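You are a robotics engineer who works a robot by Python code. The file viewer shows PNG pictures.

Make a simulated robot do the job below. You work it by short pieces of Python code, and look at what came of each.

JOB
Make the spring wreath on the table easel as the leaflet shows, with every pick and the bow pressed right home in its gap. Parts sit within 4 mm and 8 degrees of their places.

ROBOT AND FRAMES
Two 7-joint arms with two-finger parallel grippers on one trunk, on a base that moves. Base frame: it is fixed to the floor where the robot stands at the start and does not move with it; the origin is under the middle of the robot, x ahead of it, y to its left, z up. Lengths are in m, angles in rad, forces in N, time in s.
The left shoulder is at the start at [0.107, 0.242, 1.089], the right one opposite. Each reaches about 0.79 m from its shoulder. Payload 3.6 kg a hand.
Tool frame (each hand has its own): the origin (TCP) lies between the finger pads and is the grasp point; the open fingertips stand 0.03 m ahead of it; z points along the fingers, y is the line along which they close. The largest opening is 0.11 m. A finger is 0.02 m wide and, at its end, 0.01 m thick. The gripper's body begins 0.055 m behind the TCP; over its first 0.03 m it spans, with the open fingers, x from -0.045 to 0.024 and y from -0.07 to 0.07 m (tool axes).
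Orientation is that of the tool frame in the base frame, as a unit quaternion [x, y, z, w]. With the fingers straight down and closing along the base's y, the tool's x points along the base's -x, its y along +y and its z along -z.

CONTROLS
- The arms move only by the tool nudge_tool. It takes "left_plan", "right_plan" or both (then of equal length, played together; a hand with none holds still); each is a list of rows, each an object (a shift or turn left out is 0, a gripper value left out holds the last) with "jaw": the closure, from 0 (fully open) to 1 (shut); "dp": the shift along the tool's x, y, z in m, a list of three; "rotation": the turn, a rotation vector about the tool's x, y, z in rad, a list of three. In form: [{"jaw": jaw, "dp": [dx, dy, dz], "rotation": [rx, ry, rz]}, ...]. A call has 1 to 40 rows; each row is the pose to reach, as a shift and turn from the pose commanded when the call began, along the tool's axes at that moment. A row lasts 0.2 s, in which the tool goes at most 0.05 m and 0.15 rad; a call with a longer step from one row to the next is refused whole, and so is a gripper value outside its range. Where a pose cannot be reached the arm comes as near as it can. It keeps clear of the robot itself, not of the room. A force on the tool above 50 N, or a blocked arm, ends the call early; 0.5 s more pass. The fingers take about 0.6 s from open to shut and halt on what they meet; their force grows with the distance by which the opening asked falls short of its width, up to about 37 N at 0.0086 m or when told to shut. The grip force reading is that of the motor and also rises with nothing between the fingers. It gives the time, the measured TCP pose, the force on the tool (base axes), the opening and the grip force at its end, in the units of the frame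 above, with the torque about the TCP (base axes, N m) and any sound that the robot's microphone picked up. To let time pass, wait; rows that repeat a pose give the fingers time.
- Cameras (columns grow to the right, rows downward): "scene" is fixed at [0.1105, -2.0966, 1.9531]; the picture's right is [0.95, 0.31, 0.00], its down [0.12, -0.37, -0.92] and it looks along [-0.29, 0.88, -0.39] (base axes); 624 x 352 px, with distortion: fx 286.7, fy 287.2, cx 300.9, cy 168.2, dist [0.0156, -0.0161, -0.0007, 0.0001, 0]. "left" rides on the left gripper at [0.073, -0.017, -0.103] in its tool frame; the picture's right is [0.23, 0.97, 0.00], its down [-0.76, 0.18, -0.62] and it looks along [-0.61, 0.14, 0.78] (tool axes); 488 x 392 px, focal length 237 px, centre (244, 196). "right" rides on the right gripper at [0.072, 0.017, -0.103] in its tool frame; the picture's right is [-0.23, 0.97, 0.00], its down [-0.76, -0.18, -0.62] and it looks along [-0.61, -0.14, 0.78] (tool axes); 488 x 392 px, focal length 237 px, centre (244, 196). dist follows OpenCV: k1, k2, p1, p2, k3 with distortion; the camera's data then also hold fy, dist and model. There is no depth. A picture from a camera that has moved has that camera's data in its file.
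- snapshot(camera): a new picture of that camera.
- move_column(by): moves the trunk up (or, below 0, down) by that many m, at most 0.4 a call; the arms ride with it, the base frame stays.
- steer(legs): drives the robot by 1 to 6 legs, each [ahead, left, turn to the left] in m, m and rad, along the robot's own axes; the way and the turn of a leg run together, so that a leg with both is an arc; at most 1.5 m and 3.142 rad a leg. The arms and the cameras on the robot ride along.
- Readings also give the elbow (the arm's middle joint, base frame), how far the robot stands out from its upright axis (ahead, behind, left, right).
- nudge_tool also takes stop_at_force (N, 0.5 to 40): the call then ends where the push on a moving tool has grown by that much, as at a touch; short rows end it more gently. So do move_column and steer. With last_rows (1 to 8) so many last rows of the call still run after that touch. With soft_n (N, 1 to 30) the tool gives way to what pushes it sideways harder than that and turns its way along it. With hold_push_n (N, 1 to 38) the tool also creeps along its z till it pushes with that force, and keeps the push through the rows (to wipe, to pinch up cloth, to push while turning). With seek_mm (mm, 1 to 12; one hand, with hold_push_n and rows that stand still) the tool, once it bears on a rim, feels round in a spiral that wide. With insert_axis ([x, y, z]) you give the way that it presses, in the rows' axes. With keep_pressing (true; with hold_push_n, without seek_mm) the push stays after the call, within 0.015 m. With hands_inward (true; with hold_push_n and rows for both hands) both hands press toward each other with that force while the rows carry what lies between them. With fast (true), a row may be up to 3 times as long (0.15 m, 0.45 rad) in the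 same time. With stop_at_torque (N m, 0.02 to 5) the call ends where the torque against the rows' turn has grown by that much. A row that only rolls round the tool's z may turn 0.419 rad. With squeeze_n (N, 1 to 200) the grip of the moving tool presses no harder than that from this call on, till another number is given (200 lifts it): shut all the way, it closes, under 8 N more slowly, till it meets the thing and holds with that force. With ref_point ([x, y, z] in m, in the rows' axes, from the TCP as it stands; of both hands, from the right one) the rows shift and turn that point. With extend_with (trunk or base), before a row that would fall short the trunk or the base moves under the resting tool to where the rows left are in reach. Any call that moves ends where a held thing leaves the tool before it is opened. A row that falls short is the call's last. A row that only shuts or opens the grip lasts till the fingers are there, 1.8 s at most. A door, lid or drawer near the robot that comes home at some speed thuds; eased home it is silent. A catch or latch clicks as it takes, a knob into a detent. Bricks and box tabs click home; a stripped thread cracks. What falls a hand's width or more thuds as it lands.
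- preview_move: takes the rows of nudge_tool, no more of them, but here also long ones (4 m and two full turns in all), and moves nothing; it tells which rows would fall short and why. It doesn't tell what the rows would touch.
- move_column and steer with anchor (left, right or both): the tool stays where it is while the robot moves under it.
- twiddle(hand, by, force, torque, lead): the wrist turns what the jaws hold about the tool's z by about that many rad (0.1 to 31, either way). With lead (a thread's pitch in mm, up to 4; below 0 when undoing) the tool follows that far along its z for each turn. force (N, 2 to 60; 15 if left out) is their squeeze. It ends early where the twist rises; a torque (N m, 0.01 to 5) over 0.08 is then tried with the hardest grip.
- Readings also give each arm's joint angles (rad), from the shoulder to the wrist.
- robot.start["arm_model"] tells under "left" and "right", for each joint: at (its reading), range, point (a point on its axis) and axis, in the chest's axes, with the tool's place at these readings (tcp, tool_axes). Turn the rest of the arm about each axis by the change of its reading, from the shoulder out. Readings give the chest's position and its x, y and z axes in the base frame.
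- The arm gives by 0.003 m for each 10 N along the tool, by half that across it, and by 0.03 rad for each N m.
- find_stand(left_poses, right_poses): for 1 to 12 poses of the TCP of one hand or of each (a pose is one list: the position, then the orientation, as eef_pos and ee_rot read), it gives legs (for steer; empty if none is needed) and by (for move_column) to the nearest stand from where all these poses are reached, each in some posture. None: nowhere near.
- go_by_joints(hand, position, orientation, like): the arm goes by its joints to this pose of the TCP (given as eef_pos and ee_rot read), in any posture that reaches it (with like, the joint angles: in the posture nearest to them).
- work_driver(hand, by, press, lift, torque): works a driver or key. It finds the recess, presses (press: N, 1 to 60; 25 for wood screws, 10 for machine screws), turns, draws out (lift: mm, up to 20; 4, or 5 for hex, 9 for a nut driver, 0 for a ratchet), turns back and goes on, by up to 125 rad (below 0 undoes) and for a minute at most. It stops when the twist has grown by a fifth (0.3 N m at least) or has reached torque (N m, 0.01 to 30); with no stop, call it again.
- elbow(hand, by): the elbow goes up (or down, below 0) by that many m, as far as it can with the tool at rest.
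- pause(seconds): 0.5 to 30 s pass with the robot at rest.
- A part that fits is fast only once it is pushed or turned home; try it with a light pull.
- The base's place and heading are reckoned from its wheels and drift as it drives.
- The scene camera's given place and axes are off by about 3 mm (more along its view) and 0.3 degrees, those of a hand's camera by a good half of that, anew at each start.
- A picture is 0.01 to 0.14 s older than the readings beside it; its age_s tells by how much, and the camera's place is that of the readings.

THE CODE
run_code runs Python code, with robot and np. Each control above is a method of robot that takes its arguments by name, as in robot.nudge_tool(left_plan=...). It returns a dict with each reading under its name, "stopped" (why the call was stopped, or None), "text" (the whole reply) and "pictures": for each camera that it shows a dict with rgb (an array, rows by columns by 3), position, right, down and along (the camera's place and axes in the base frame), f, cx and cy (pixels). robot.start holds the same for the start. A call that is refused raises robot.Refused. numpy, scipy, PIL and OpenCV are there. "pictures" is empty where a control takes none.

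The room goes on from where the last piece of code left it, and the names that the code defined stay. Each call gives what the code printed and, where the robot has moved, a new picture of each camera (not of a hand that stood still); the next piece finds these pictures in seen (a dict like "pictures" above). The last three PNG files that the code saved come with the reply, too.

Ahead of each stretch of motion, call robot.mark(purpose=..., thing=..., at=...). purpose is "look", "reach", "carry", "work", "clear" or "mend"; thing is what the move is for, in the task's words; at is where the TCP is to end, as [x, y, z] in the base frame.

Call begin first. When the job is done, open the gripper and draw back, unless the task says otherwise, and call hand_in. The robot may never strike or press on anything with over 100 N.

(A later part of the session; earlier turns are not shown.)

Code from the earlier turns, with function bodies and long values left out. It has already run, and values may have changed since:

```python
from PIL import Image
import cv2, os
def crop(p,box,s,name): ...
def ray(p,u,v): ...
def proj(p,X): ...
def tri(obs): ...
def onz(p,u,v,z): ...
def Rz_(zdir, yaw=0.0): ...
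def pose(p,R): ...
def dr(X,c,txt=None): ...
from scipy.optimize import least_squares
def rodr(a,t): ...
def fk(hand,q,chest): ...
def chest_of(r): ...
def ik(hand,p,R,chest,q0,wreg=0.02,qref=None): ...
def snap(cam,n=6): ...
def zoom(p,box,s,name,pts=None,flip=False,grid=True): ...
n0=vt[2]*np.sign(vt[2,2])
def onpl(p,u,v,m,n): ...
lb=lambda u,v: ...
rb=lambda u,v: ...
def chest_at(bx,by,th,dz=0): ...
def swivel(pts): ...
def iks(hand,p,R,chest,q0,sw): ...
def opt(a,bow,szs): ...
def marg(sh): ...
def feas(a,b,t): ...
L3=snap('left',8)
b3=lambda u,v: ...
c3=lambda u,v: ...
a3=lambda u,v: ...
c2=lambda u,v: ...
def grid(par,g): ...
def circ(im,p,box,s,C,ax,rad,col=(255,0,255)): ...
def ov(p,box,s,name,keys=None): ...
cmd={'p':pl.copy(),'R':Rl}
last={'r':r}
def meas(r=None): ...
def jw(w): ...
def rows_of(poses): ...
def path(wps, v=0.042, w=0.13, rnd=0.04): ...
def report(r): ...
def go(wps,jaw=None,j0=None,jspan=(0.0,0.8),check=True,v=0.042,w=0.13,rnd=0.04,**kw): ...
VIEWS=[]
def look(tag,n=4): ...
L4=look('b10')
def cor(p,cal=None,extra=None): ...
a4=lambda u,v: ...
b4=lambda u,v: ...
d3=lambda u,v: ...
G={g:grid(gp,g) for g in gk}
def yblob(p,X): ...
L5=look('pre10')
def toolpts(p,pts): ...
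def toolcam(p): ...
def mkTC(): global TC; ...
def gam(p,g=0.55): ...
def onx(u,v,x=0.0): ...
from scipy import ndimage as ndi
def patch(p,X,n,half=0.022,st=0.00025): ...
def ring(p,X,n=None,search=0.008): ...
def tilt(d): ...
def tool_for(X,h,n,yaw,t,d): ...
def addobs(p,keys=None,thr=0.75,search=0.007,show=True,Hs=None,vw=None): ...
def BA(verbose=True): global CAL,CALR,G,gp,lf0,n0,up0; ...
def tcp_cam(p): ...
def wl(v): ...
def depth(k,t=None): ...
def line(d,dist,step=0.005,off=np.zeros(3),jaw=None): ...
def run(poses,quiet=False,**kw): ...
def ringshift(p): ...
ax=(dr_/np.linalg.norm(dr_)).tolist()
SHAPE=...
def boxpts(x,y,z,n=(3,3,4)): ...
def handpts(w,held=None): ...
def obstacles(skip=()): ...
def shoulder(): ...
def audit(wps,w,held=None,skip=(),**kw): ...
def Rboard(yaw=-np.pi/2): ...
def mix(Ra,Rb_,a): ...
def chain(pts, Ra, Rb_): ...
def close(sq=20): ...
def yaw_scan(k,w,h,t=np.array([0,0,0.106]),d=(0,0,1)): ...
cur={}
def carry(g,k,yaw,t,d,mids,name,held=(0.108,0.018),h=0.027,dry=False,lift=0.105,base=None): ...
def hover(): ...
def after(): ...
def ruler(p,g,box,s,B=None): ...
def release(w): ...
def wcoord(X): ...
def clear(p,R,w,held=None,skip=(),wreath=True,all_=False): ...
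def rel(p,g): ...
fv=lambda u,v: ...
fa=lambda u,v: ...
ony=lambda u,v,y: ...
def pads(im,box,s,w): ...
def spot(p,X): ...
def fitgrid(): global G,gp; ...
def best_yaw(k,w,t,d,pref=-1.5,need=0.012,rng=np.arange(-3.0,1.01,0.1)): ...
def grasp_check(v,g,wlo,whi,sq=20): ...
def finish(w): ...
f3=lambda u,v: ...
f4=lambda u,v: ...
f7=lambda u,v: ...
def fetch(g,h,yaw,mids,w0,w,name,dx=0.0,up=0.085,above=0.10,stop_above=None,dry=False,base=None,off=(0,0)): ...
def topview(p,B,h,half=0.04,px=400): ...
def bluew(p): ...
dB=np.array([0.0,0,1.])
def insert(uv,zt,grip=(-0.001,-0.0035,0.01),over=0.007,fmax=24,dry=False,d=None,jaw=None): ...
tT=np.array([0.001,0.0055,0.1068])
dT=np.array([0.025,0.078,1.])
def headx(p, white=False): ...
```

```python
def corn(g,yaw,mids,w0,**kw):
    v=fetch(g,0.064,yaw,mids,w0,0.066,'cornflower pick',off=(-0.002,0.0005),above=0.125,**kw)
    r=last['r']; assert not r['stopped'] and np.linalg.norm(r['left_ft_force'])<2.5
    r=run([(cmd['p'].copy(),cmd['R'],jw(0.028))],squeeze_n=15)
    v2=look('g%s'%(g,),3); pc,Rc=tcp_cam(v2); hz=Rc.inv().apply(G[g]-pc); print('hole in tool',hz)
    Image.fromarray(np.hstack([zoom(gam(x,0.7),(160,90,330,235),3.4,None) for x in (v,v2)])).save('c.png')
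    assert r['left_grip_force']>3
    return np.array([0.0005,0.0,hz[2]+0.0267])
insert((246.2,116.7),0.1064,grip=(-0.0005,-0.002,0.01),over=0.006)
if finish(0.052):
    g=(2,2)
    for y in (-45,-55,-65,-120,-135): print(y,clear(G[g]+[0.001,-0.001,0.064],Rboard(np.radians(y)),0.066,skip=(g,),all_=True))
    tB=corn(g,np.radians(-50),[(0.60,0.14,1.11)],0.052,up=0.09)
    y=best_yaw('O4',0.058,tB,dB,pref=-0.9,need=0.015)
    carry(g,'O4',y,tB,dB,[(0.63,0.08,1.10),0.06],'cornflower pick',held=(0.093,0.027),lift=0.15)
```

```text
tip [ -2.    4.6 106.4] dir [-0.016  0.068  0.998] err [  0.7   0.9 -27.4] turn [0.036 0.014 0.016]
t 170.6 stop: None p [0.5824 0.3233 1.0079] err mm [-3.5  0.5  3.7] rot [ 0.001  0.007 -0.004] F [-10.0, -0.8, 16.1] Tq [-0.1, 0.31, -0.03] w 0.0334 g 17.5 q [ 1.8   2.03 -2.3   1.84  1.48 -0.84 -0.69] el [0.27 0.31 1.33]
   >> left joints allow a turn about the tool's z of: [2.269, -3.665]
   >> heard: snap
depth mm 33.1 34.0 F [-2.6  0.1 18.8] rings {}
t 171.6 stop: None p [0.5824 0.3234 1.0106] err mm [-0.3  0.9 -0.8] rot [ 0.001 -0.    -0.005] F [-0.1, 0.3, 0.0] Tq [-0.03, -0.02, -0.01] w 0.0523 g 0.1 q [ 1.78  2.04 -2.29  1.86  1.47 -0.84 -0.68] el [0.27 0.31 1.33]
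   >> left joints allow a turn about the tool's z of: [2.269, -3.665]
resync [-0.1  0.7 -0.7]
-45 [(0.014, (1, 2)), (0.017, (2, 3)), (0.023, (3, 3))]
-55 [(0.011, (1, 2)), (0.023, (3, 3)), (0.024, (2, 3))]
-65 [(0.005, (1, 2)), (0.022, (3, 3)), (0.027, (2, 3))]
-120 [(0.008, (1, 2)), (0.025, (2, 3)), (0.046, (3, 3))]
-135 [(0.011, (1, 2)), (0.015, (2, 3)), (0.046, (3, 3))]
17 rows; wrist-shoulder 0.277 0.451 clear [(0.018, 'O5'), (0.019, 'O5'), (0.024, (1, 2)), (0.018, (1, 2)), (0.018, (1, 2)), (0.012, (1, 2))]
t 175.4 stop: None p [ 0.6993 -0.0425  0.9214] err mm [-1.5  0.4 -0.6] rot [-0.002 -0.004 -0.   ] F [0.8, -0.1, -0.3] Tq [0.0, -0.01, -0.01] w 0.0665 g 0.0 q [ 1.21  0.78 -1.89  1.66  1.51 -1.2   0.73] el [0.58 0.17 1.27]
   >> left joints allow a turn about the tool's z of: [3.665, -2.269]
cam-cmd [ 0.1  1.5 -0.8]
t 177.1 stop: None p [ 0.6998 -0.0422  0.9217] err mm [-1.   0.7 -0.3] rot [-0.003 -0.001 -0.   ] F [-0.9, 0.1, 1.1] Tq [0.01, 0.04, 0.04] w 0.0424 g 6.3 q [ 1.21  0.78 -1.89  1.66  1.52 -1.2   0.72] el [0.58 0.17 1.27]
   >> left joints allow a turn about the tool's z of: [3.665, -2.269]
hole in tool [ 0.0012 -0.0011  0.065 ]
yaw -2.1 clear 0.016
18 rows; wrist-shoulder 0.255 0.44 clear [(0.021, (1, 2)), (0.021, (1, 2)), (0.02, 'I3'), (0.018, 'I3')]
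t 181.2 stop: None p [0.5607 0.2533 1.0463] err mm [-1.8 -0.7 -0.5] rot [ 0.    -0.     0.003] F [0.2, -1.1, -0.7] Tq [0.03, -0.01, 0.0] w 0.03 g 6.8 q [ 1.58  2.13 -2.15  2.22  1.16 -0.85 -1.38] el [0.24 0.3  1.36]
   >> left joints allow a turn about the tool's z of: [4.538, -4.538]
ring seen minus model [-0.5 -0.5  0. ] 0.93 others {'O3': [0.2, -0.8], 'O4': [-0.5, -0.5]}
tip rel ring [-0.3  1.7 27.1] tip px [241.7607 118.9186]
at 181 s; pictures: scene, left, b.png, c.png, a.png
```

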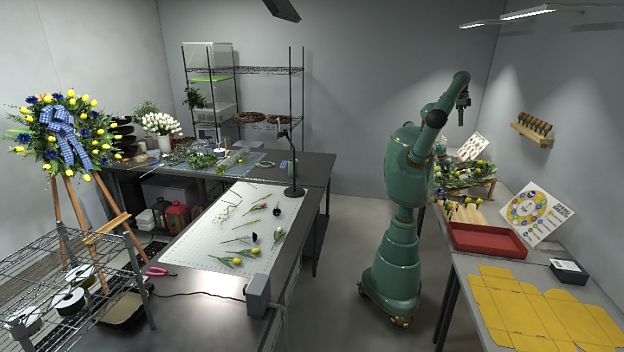

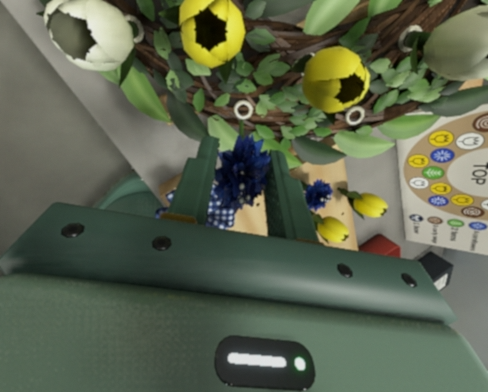

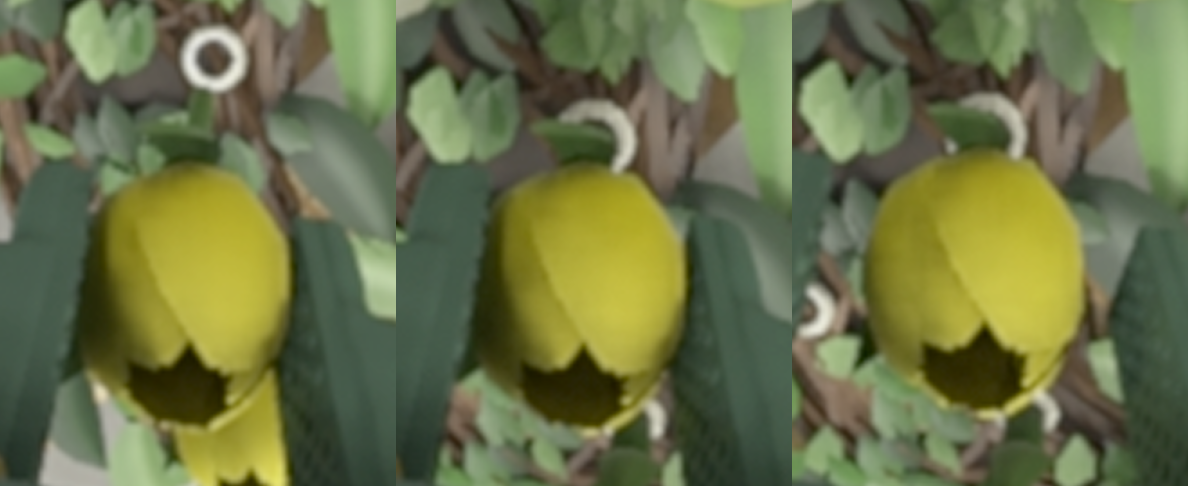

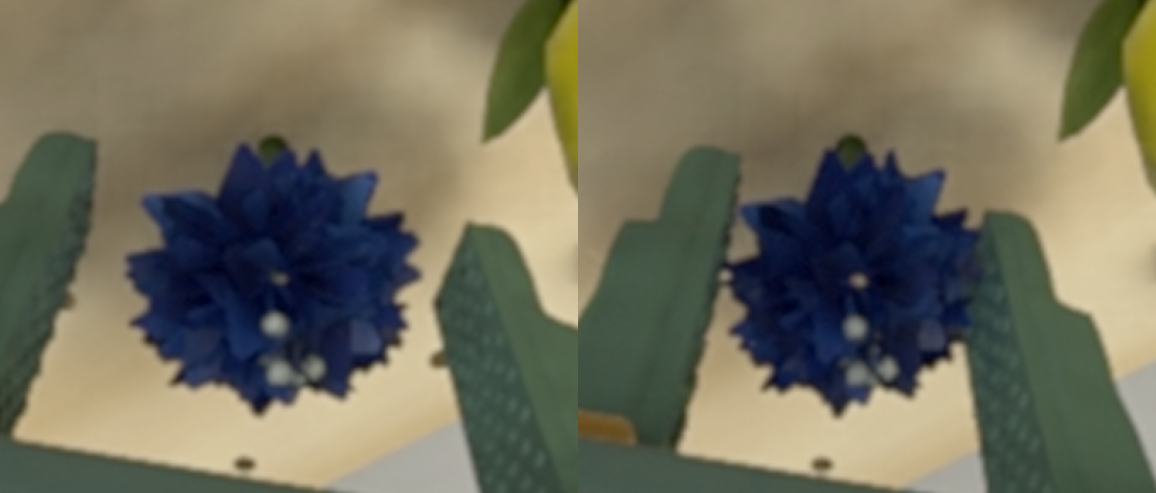

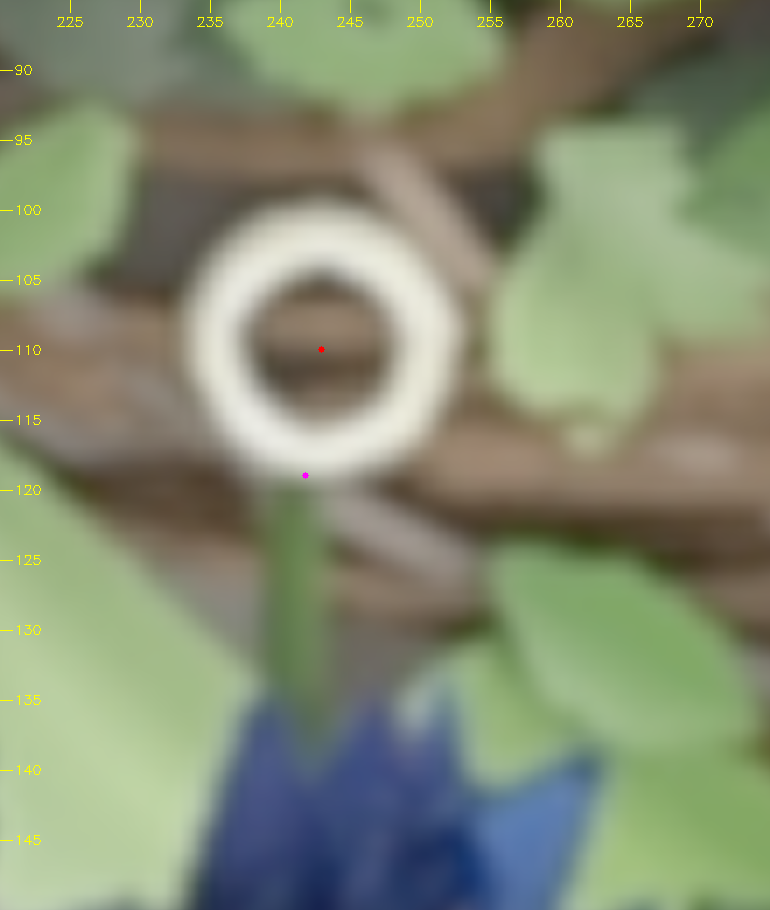

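```python
def finish(w,fmin=12):
    if cur['snap'] and cur['F'][2]>fmin: release(w); return True
    if cur['snap'] or cur['dep']>0.027:
        sn=cur['snap']; run(line(-n0,min(0.005,(18-cur['F'][2])*0.00045),step=0.0025)); after()
        if (sn or cur['snap']) and cur['F'][2]>fmin: release(w); return True
    print('NOT HOME YET'); return False
insert((241.0,121.4),0.0912,d=(0.0,-0.005,1),over=0.0065,jaw=jw(0.0255)); finish(0.058,9)
V={v['tag']:v for v in VIEWS}; print(list(V))
def around(p,B,h=0.06,half=60,s=3.3,marks=True):
    c=cor(p); u,v=proj(c,B+[0,0,h]); d=np.linalg.norm(B+[0,0,h]-c['position']); hf=int(237*0.05/d*1.25); box=(int(u)-hf,int(v)-hf,int(u)+hf,int(v)+hf)
    im=zoom(gam(c,0.65),box,400/(2*hf),None); return cv2.resize(im,(400,400)),box
ims=[]
for p,g_ in [(L3,(1,2)),(V['pre(1, 1)'],(1,2)),(V['pre(2, 2)'],(1,2)),(L4,(0,0)),(L5,(0,0)),(V['pre(1, 1)'],(0,0))]:
    im,box=around(p,G[g_]); print(box); ims.append(im)
Image.fromarray(np.vstack([np.hstack(ims[:3]),np.hstack(ims[3:])])).save('a.png')
```

```text
tip [-1.6 -0.2 91.2] dir [ 0.    -0.005  1.   ] err [  1.6  -0.2 -27.5] turn [-0.002 -0.004 -0.001]
t 184.5 stop: None p [0.5885 0.2564 0.9899] err mm [-2.3 -0.4  3.8] rot [ 0.003  0.001 -0.002] F [-4.9, -0.2, 9.8] Tq [-0.02, 0.03, -0.02] w 0.0282 g 9.3 q [ 1.48  1.86 -2.28  2.03  0.86 -0.6  -1.12] el [0.32 0.32 1.36]
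   >> left joints allow a turn about the tool's z of: [4.363, -4.363]
   >> heard: snap
depth mm 37.0 35.1 F [-0.5  0.3 10.9] rings {}
t 185.2 stop: None p [0.5889 0.2566 0.9904] err mm [-0.1 -0.   0.1] rot [ 0.003  0.001 -0.002] F [0.3, 0.6, 0.6] Tq [-0.03, -0.01, 0.02] w 0.058 g 0.1 q [ 1.48  1.86 -2.28  2.03  0.86 -0.6  -1.12] el [0.32 0.32 1.37]
   >> left joints allow a turn about the tool's z of: [4.363, -4.712]
resync [-0.1  0.2  0.4]
['b10', 'pre10', 'g10', 'up10', 'hO6', 'nO6', 'iO6', 'iO6b', 'iO6c', 'iO6d', 'rO6', 'pre14', 'hO5', 'iO5', 'rO5', 'pre(3, 4)', 'pre34b', 'g34', 'hI5', 'iI5', 'rI5', 'pre(2, 0)', 'g(2, 0)', 'hI0', 'iI0', 'rI0', 'pre(1, 1)', 'g(1, 1)', 'hO1', 'iO1', 'rO1', 'pre(3, 2)', 'g(3, 2)', 'open32', 'open32b', 'g32', 'hI1', 'iI1', 'rI1', 'pre(3, 0)', 'g(3, 0)', 'hO2', 'iO2', 'rO2', 'pre(1, 3)', 'g(1, 3)', 'hI2', 'iI2', 'rI2', 'pre(3, 1)', 'g(3, 1)', 'hI3', 'iI3', 'rI3', 'pre(2, 1)', 'g(2, 1)', 'hI4', 'iI4', 'rI4', 'pre(2, 2)', 'g(2, 2)', 'hO4', 'iO4', 'rO4']
(258, 69, 354, 165)
(241, -25, 443, 177)
(-3, -76, 245, 172)
(88, 29, 218, 159)
(14, 42, 202, 230)
(-20, 33, 148, 201)
at 185 s; pictures: scene, left, b.png, a.png
```

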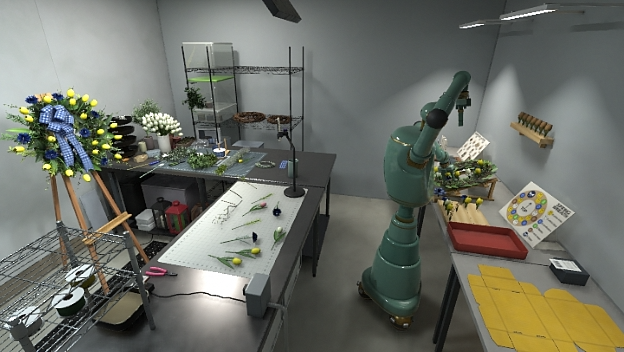

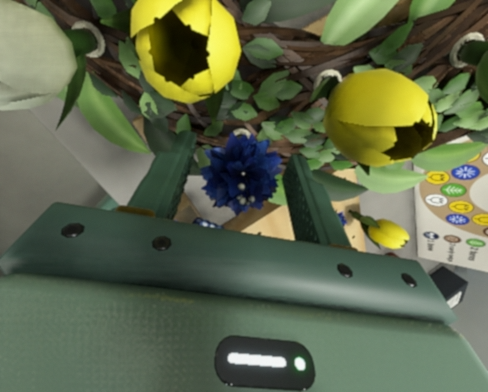

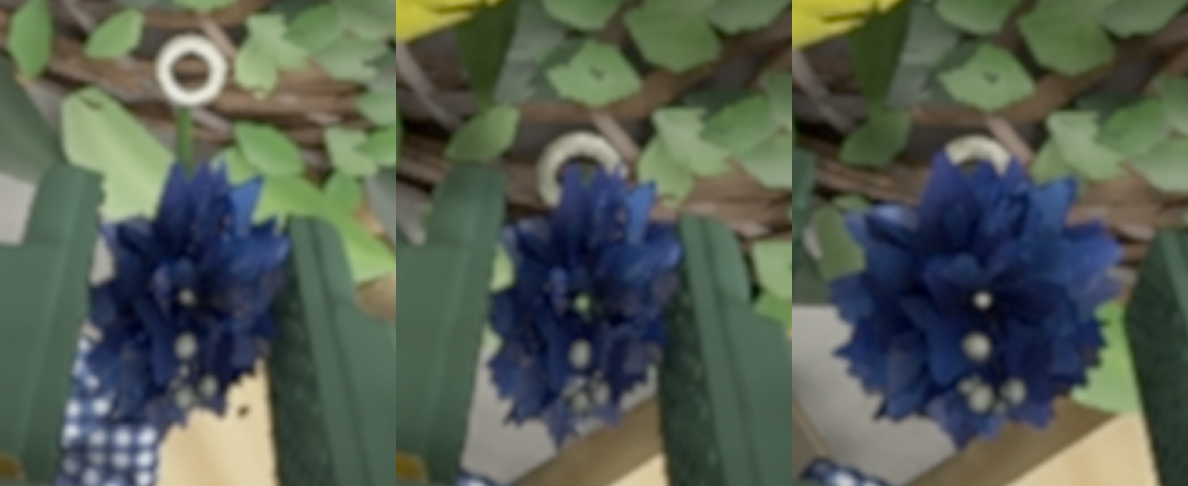

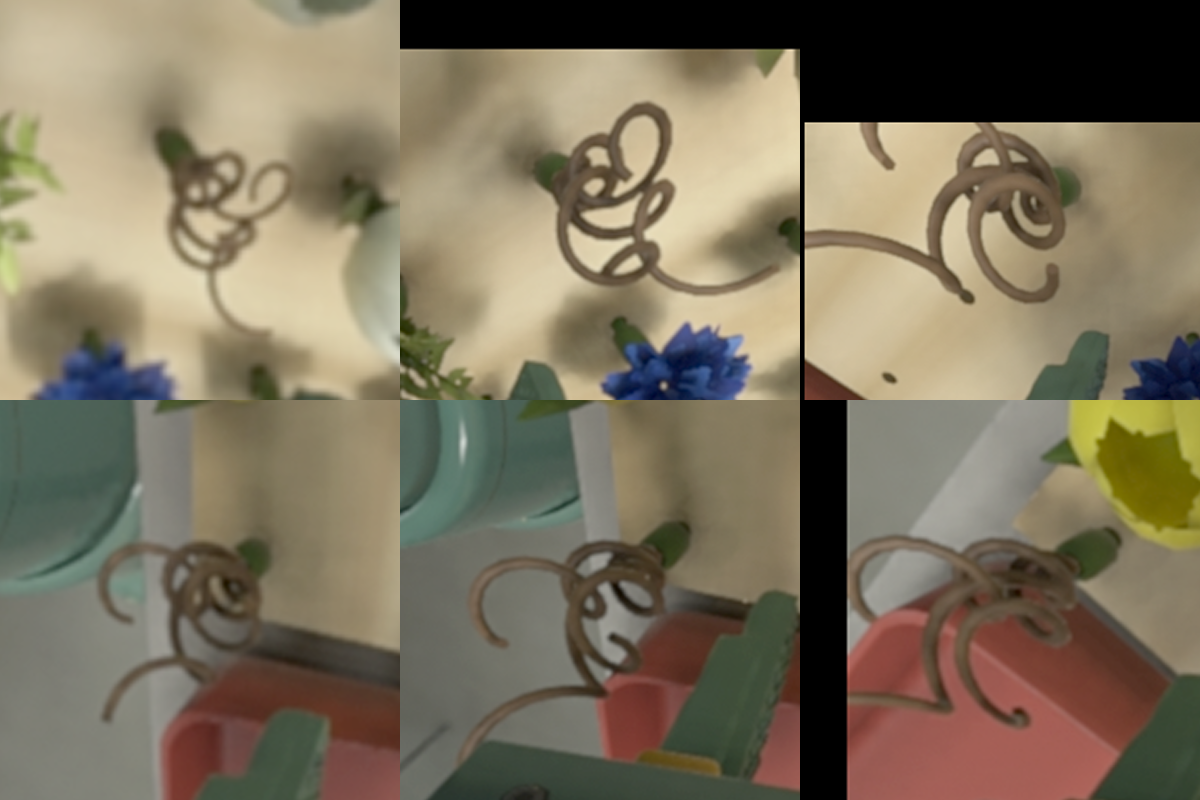

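```python
ims=[];cands=[]
for g_ in [(0,0),(1,2)]:
    for p in [L3]+[v for v in VIEWS if v['tag'][:3] in('b10','pre','up1') ]:
        c=cor(p); uv=proj(c,G[g_]+np.array([[0,0,0],[0,0,0.1]])); dd=(G[g_]-c['position'])@c['along']
        if dd>0 and (uv[:,0]>5).all() and (uv[:,0]<483).all() and (uv[:,1]>0).all() and (uv[:,1]<215).all():
            im,box=around(p,G[g_]); im=cv2.resize(im,(240,240)); cv2.putText(im,str(g_)+p.get('tag','L3'),(2,14),0,0.5,(255,255,0),1); ims.append(im); cands.append((g_,p))
while len(ims)%5: ims.append(np.zeros_like(ims[0]))
Image.fromarray(np.vstack([np.hstack(ims[i:i+5]) for i in range(0,len(ims),5)])).save('a.png')
```

```text
at 185 s; pictures: a.png
```

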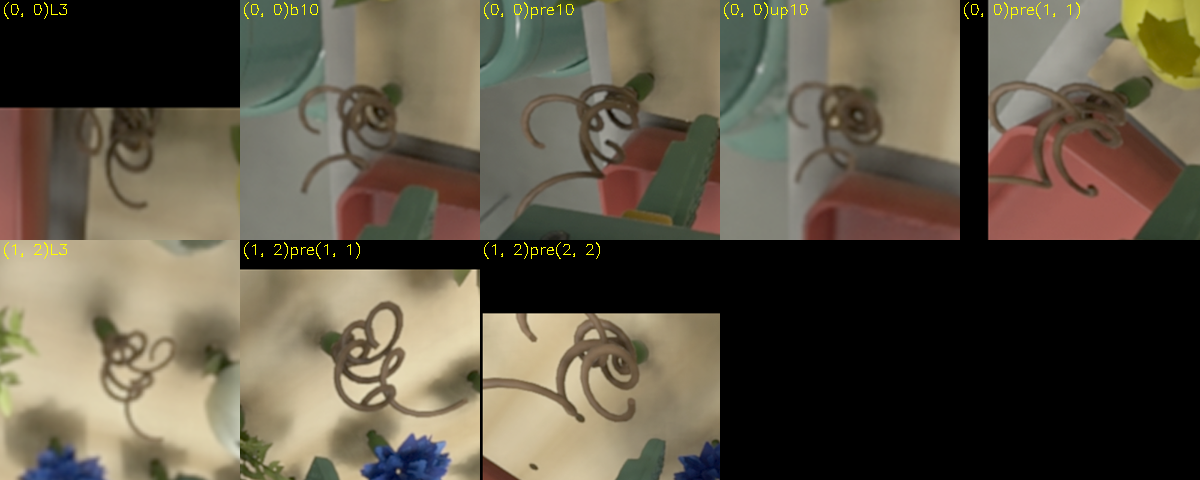

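```python
def wiremask(p):
    im=cv2.resize(p['rgb'],None,fx=3,fy=3,interpolation=cv2.INTER_CUBIC).astype(float)+1
    rg=im[...,0]/im[...,1]; gb=im[...,1]/im[...,2]; lum=im.sum(2); bg=ndi.grey_closing(lum,size=(45,45))
    return (rg>1.2)&(rg<1.7)&(gb<1.6)&(gb>1.05)&((lum<0.8*bg)|(rg>1.3))
def carve(g_,views,tol=0.0012):
    xs=np.arange(-0.04,0.0401,0.001); zs=np.arange(0.026,0.118,0.001); X=np.stack(np.meshgrid(xs,xs,zs,indexing='ij'),-1).reshape(-1,3)
    worst=np.zeros(len(X)); cnt=np.zeros(len(X)); tot=np.zeros(len(X))
    for p in views:
        c=cor(p); dt=ndi.distance_transform_edt(~wiremask(p))/3; uv=proj(c,X+G[g_]); ok=(uv[:,0]>1)&(uv[:,0]<486)&(uv[:,1]>1)&(uv[:,1]<205)
        d=np.zeros(len(X)); z=(X+G[g_]-c['position'])@c['along']
        d[ok]=dt[((uv[ok,1]+0.5)*3).astype(int),((uv[ok,0]+0.5)*3).astype(int)]*z[ok]/237
        worst=np.maximum(worst,d); cnt+=ok
    return X[(worst<tol)&(cnt>=len(views)-1)&(cnt>=3)]
import matplotlib; matplotlib.use('Agg'); import matplotlib.pyplot as plt
T0=carve((0,0),[p for g_,p in cands if g_==(0,0)],0.0008); T1=carve((1,2),[p for g_,p in cands if g_==(1,2)],0.0006)
fig,ax=plt.subplots(2,3,figsize=(13,10))
for a,T_ in zip(ax,(T0*1e3,T1*1e3)):
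    o=np.argsort(T_[:,2]); T_=T_[o]
    a[0].scatter(T_[:,0],T_[:,1],c=T_[:,2],s=8,cmap='jet',vmin=30,vmax=110); a[1].scatter(T_[:,0],T_[:,2],c=T_[:,1],s=8,cmap='jet'); a[2].scatter(T_[:,1],T_[:,2],c=T_[:,0],s=8,cmap='jet')
    for b,tt in zip(a,('x-y','x-z','y-z')): b.set_aspect('equal'); b.grid(); b.set_title(tt); b.set_xlim(-35,35)
plt.tight_layout(); plt.savefig('a.png',dpi=90)
```

```text
Traceback (most recent call last):
  File "code81", line 15, in <module>
    import matplotlib; matplotlib.use('Agg'); import matplotlib.pyplot as plt
    ^^^^^^^^^^^^^^^^^
ModuleNotFoundError: No module named 'matplotlib'
at 185 s; pictures: none, as the robot has not moved
```

```python
T0=carve((0,0),[p for g_,p in cands if g_==(0,0)],0.0008); T1=carve((1,2),[p for g_,p in cands if g_==(1,2)],0.0006)
def scat(P_,i,j,k,lim,klim,title):
    s=5; (a0,a1),(b0,b1)=lim; im=np.full((int((b1-b0)*s),int((a1-a0)*s),3),255,np.uint8)
    for a in range(int(np.ceil(a0/10))*10,int(a1),10): cv2.line(im,(int((a-a0)*s),0),(int((a-a0)*s),999),(210,210,210) if a else (0,0,0),1); cv2.putText(im,str(a),(int((a-a0)*s)+1,im.shape[0]-3),0,0.35,(0,0,0))
    for b in range(int(np.ceil(b0/10))*10,int(b1),10): cv2.line(im,(0,int((b1-b)*s)),(999,int((b1-b)*s)),(210,210,210) if b else (0,0,0),1); cv2.putText(im,str(b),(1,int((b1-b)*s)-2),0,0.35,(0,0,0))
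    P_=P_[np.argsort(P_[:,k])]; col=cv2.applyColorMap((np.clip((P_[:,k]-klim[0])/(klim[1]-klim[0]),0,1)*255).astype(np.uint8)[:,None],cv2.COLORMAP_JET)[:,0,::-1]
    for p,c in zip(P_,col): cv2.circle(im,(int((p[i]-a0)*s),int((b1-p[j])*s)),3,tuple(int(x) for x in c),-1)
    cv2.putText(im,title,(30,14),0,0.5,(0,0,0)); return im
def show3(T_): 
    T_=T_*1e3; return np.hstack([scat(T_,0,1,2,((-40,40),(-47,47)),(30,110),'x-y'),scat(T_,0,2,1,((-40,40),(24,118)),(-25,25),'x-z'),scat(T_,1,2,0,((-40,40),(24,118)),(-25,25),'y-z')])
Image.fromarray(np.vstack([show3(T0),show3(T1)])).save('a.png'); print(len(T0),len(T1))
```

```text
5530 6562
at 185 s; pictures: a.png
```

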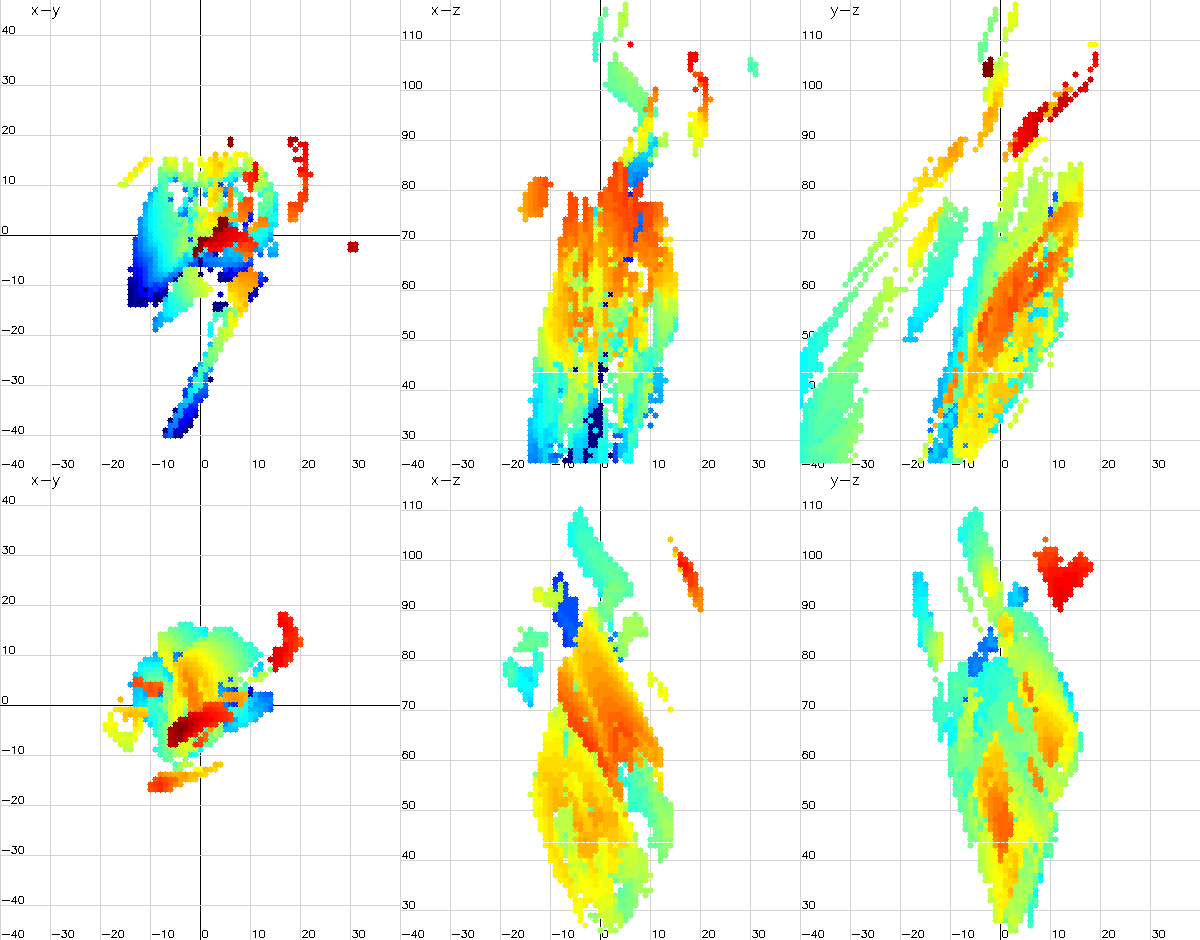

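```python
def ticks(im,box,s,step=10):
    for u in range(int(np.ceil(box[0]/step))*step,box[2],step): cv2.line(im,(int((u-box[0])*s),0),(int((u-box[0])*s),10),(255,255,0),1); cv2.putText(im,str(u),(int((u-box[0])*s)-12,24),0,0.42,(255,255,0),1)
    for w_ in range(int(np.ceil(box[1]/step))*step,box[3],step): cv2.line(im,(0,int((w_-box[1])*s)),(10,int((w_-box[1])*s)),(255,255,0),1); cv2.putText(im,str(w_),(12,int((w_-box[1])*s)+4),0,0.42,(255,255,0),1)
    return im
Image.fromarray(zoom(gam(L4,0.6),(110,60,190,140),12,None)).save('a.png')
Image.fromarray(zoom(gam(V['pre(1, 1)'],0.6),(0,75,125,185),8,None)).save('b.png')
Image.fromarray(zoom(gam(L3,0.6),(165,0,235,55),14,None)).save('c.png')
```

```text
at 185 s; pictures: a.png, b.png, c.png
```

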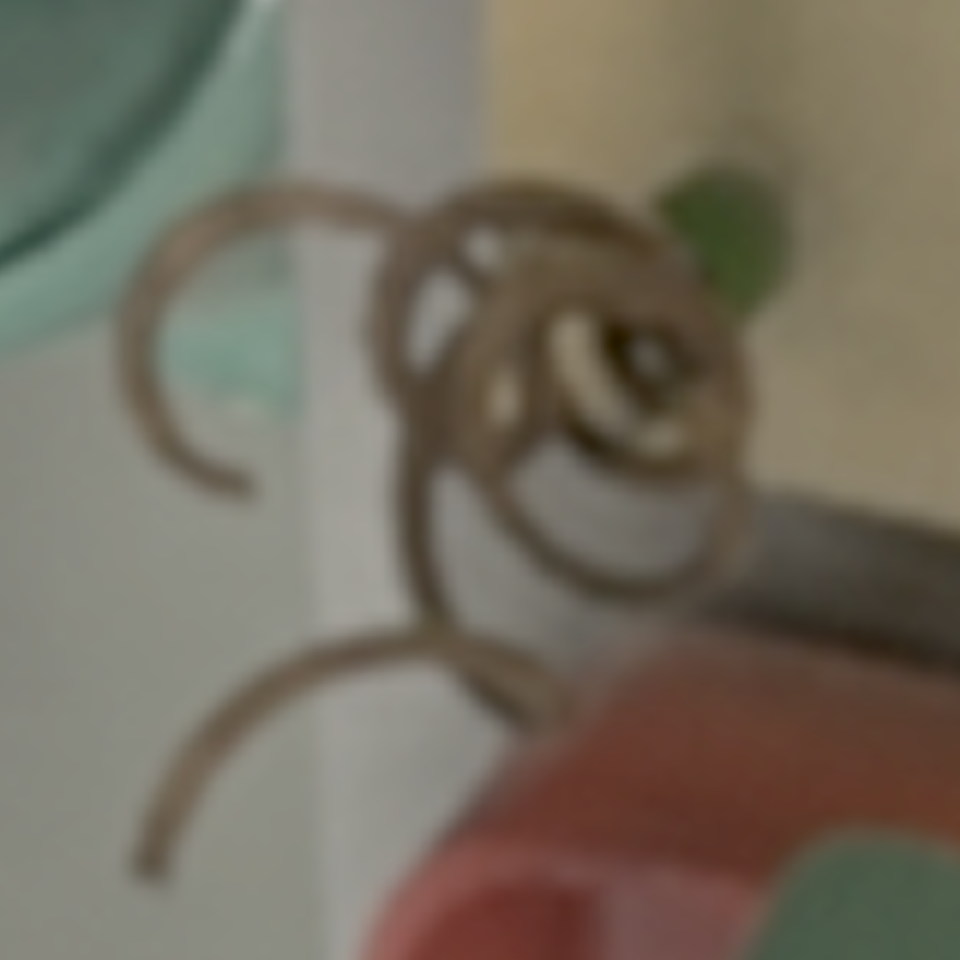

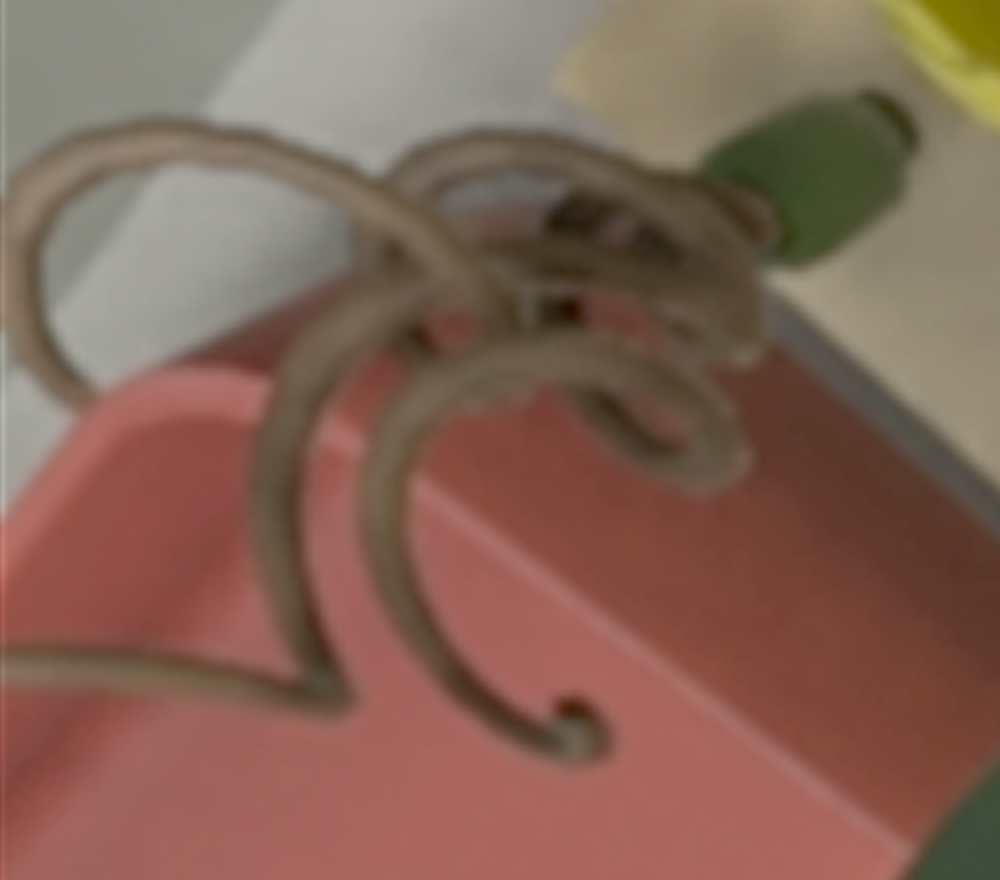

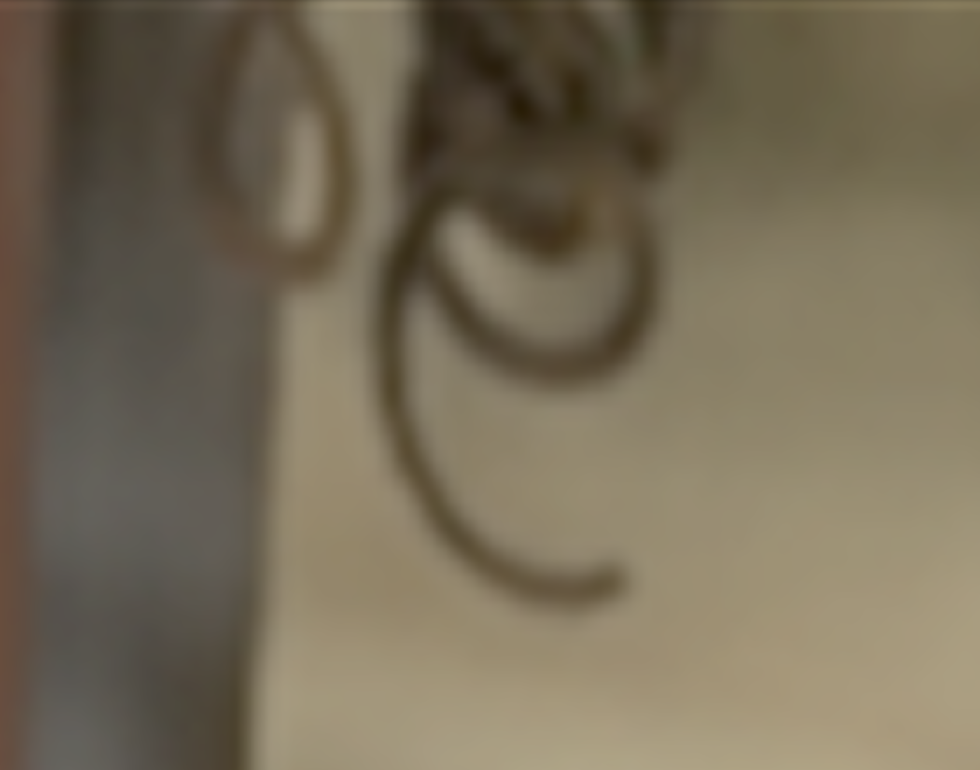

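```python
g=(0,0); r4,r5,r11,r3=rel(L4,g),rel(L5,g),rel(V['pre(1, 1)'],g),rel(L3,g)
def Z(c,o,s,pts,tip=True): return (c,np.array(pts,float)/s+o,tip)
W={'A':[Z(r4,(110,60),12,[(252,488),(195,470),(150,415),(135,345),(150,280),(200,225),(280,198),(360,207),(420,235),(480,285)]),
        Z(r5,(20,85),7,[(305,500),(255,480),(215,420),(205,360),(230,280),(300,238),(370,230),(450,243),(520,270),(580,315),(618,370),(605,405),(570,395)]),
        Z(r11,(0,75),8,[(95,405),(50,365),(22,290),(25,205),(80,160),(160,140),(250,152),(340,190),(420,240),(480,300)],False)],
   'B':[Z(r4,(110,60),12,[(150,875),(170,810),(215,735),(275,675),(350,645),(430,640),(500,665),(550,705),(520,718),(465,670),(425,600),(412,520),(420,440)]),
        Z(r5,(20,85),7,[(155,890),(200,810),(270,735),(360,685),(470,658),(570,657),(630,665),(590,635),(545,560),(520,480),(520,400)],False),
        Z(r11,(0,75),8,[(0,668),(100,668),(200,682),(280,698),(340,698),(310,650),(282,570),(275,490),(290,400),(330,335),(400,300)],False),
        Z(r3,(165,0),14,[(265,0),(222,80),(213,150),(240,235),(295,265),(335,225),(343,150),(320,70),(285,10)],False)],
   'C':[Z(r4,(110,60),12,[(735,480),(725,545),(680,590),(620,598),(550,570),(495,510),(470,430),(480,340),(540,280),(620,270)],False),
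        Z(r5,(20,85),7,[(655,478),(705,505),(735,550),(710,580),(640,568),(570,520),(535,440),(540,360),(590,300),(680,270),(770,285)]),
        Z(r11,(0,75),8,[(570,712),(595,735),(570,748),(510,725),(440,665),(395,580),(385,490),(410,410),(480,365),(570,350),(660,375),(720,420),(715,470),(660,460),(595,410)]),
        Z(r3,(165,0),14,[(622,578),(565,592),(490,565),(425,490),(392,390),(395,280),(430,200),(500,160)])]}
tt=np.linspace(0,1,220)
def helix(x,t=tt):
    zt,lx,ly,r0,r1,ph,om,pw=x; u=1-t; rr=r1+(r0-r1)*t
    return np.stack([lx*u**pw+rr*np.cos(ph+om*t),ly*u**pw+rr*np.sin(ph+om*t),0.028+(zt-0.028)*u],1)
def fitw(obs):
    def f(x):
        Pw=helix(x); o=[]
        for c,uv,tp in obs:
            q=proj(c,Pw); o.append(np.sqrt(((uv[:,None]-q[None])**2).sum(2).min(1)+0.05))
            if tp: o.append(q[0]-uv[0])
        return np.concatenate(o+[[(x[7]-1.3)*2,(x[3]-0.003)*500]])
    best=None; rs=np.random.RandomState(0)
    for i in range(40):
        x0=[rs.uniform(0.09,0.11),rs.uniform(-.015,.015),rs.uniform(-.015,.015),0.003,0.01,rs.uniform(0,6.28),rs.choice([-1,1])*rs.uniform(10,18),1.3]
        s=least_squares(f,x0,x_scale=[1e-2,1e-2,1e-2,1e-2,1e-2,1,1,1],max_nfev=40,bounds=([0.06,-.04,-.04,0,0,-20,-30,0.7],[0.13,.04,.04,.012,.03,20,30,2.5]))
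        if best is None or s.cost<best.cost: best=s
    return best.x,np.sqrt(np.mean(best.fun**2))
HW={}
for k,o in W.items(): HW[k],e=fitw(o); print(k,HW[k],e)
TW=np.vstack([helix(x) for x in HW.values()])
Image.fromarray(show3(TW)).save('a.png')
ims=[]
for p,g_ in [(L4,(0,0)),(L5,(0,0)),(V['pre(1, 1)'],(0,0)),(L3,(1,2)),(V['pre(1, 1)'],(1,2)),(V['pre(2, 2)'],(1,2))]:
    im,box=around(p,G[g_]); s=400/(box[2]-box[0])
    for x,col in zip(HW.values(),[(255,0,0),(0,255,0),(0,90,255)]): cv2.polylines(im,[((proj(cor(p),helix(x)+G[g_])-box[:2])*s).astype(np.int32)],False,col,1)
    ims.append(im)
Image.fromarray(np.vstack([np.hstack(ims[:3]),np.hstack(ims[3:])])).save('b.png')
```

```text
A [  0.0927  -0.0119   0.0083   0.0075   0.0081  -0.4955 -13.7058   1.2509] 1.2880103593344838
B [  0.1119   0.0057  -0.0136   0.0043   0.0101   3.0694 -10.9549   1.8926] 0.9163507955217884
C [  0.1013   0.0154   0.011    0.0089   0.008    1.1196 -13.1648   1.1991] 1.2065191187604438
at 185 s; pictures: a.png, b.png
```

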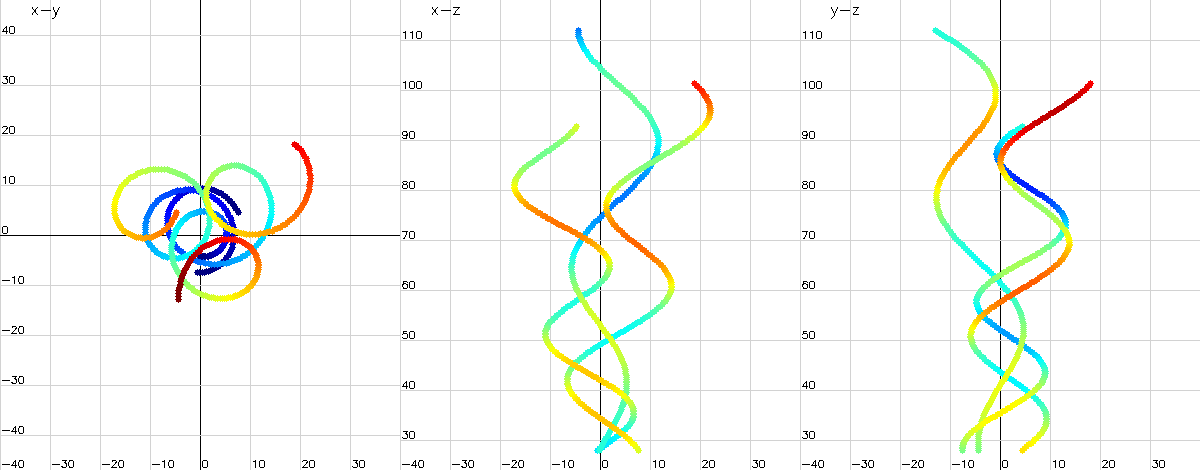

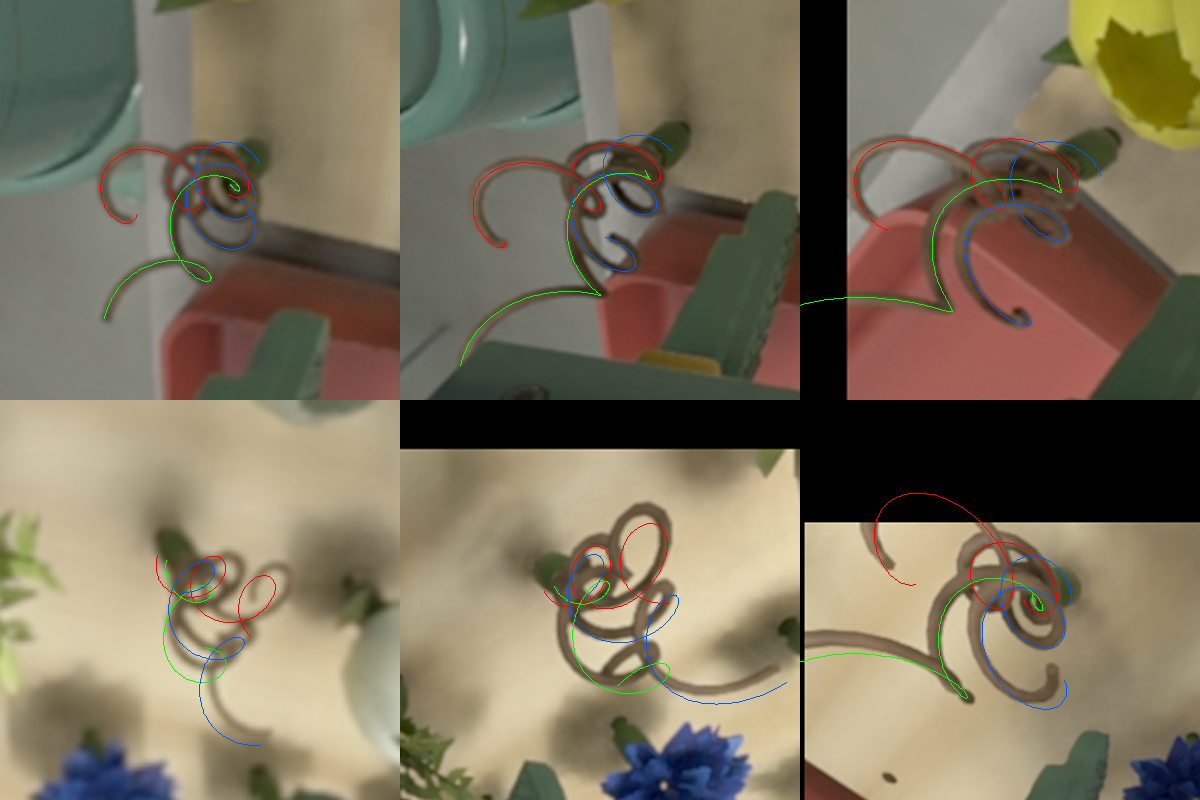

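```python
for yw in (-180,-176,-172,-168,-164):
    Rt_=Rboard(np.radians(yw)); Q=Rt_.inv().apply(TW); Q=Q[Q[:,2]<-0.058]; m=np.abs(Q[:,0]-0.002)<0.01
    print(yw,np.round(Q[m][Q[m,1].argmax()]*1e3,1),np.round(Q[m][Q[m,1].argmin()]*1e3,1),np.round(Q[Q[:,1].argmin()]*1e3,1),np.round(Q[Q[:,1].argmax()]*1e3,1))
SHAPE.update(T=(0.035,0.113,0.024))
g=(0,0)
fetch(g,0.087,np.radians(-174),[(0.60,0.08,1.09)],0.058,0.046,'curly twig pick',off=(0.002,-0.001),above=0.11,up=0.10,dry=True)
```

```text
-180 [  3.8  13.  -79. ] [ -7.7 -13.8 -73.5] [  20.3  -16.6 -101.3] [  3.8  13.  -79. ]
-176 [  3.7  13.3 -79.7] [ -7.8 -14.4 -74.1] [  21.4  -15.1 -101.3] [  3.7  13.3 -79.7]
-172 [  3.2  13.5 -80.1] [ -7.4 -14.9 -74.4] [ -7.4 -14.9 -74.4] [  3.2  13.5 -80.1]
-168 [  3.   13.7 -80.9] [ -6.9 -15.4 -74.7] [ -6.9 -15.4 -74.7] [  3.   13.7 -80.9]
-164 [  2.4  13.9 -81.3] [ -6.3 -15.9 -75. ] [ -6.3 -15.9 -75. ] [  2.4  13.9 -81.3]
18 rows; wrist-shoulder 0.241 0.382 clear [(0.016, 'I3'), (0.016, 'I3'), (0.013, (0, 1)), (0.003, (0, 1)), (0.003, (0, 1))]
18 every row is in reach
at 185 s; pictures: scene
```

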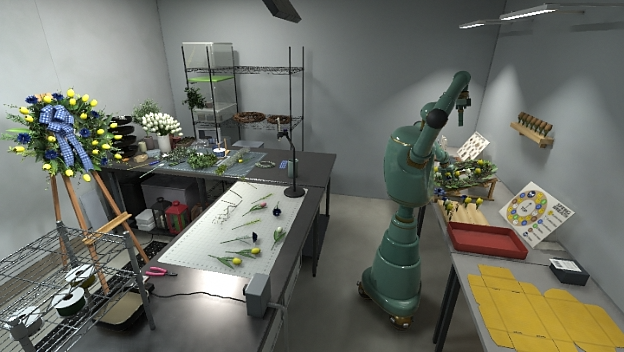

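```python
v=fetch(g,0.087,np.radians(-173),[(0.63,0.08,1.10)],0.058,0.046,'curly twig pick',off=(-0.0005,-0.001),above=0.11,up=0.10)
r=last['r']; assert not r['stopped'] and np.linalg.norm(r['left_ft_force'])<2.5
r=run([(cmd['p'].copy(),cmd['R'],jw(0.018))],squeeze_n=14); v2=look('gT0')
pc,Rc=tcp_cam(v2); print('hole in tool',Rc.inv().apply(G[g]-pc))
def twov(x,B,box=(185,95,305,240),s=5):
    im=zoom(gam(x,0.65),box,s,None)
    for y_,col in zip(HW.values(),[(255,0,0),(0,255,0),(0,90,255)]): cv2.polylines(im,[((proj(cor(x),helix(y_)+B)-box[:2])*s).astype(np.int32)],False,col,1)
    return im
Image.fromarray(np.hstack([twov(v,G[g]),twov(v2,G[g])])).save('a.png')
```

```text
19 rows; wrist-shoulder 0.259 0.381 clear [(0.016, 'I3'), (0.016, 'I3'), (0.023, 'I3'), (0.012, (0, 1)), (0.003, (0, 1)), (0.003, (0, 1))]
t 189.3 stop: None p [ 0.5578 -0.187   0.9447] err mm [-2.   1.6 -0.3] rot [-0.     0.002  0.004] F [-0.7, 0.0, 0.6] Tq [-0.01, 0.03, -0.02] w 0.0469 g 0.1 q [ 1.05  0.48 -1.82  1.98  1.39 -1.61 -0.67] el [0.6  0.09 1.22]
   >> left joints allow a turn about the tool's z of: [2.443, -3.665]
cam-cmd [-0.7  1.6 -0.4]
t 191.4 stop: None p [ 0.5598 -0.186   0.9432] err mm [-0.   2.6 -1.8] rot [0.011 0.009 0.004] F [-0.7, 2.3, -0.1] Tq [0.27, 0.1, -0.01] w 0.0248 g 10.1 q [ 1.06  0.48 -1.82  1.97  1.4  -1.62 -0.67] el [0.6  0.08 1.22]
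   >> left joints allow a turn about the tool's z of: [2.443, -3.665]
hole in tool [0.0007 0.0044 0.0873]
at 191 s; pictures: scene, left, a.png
```

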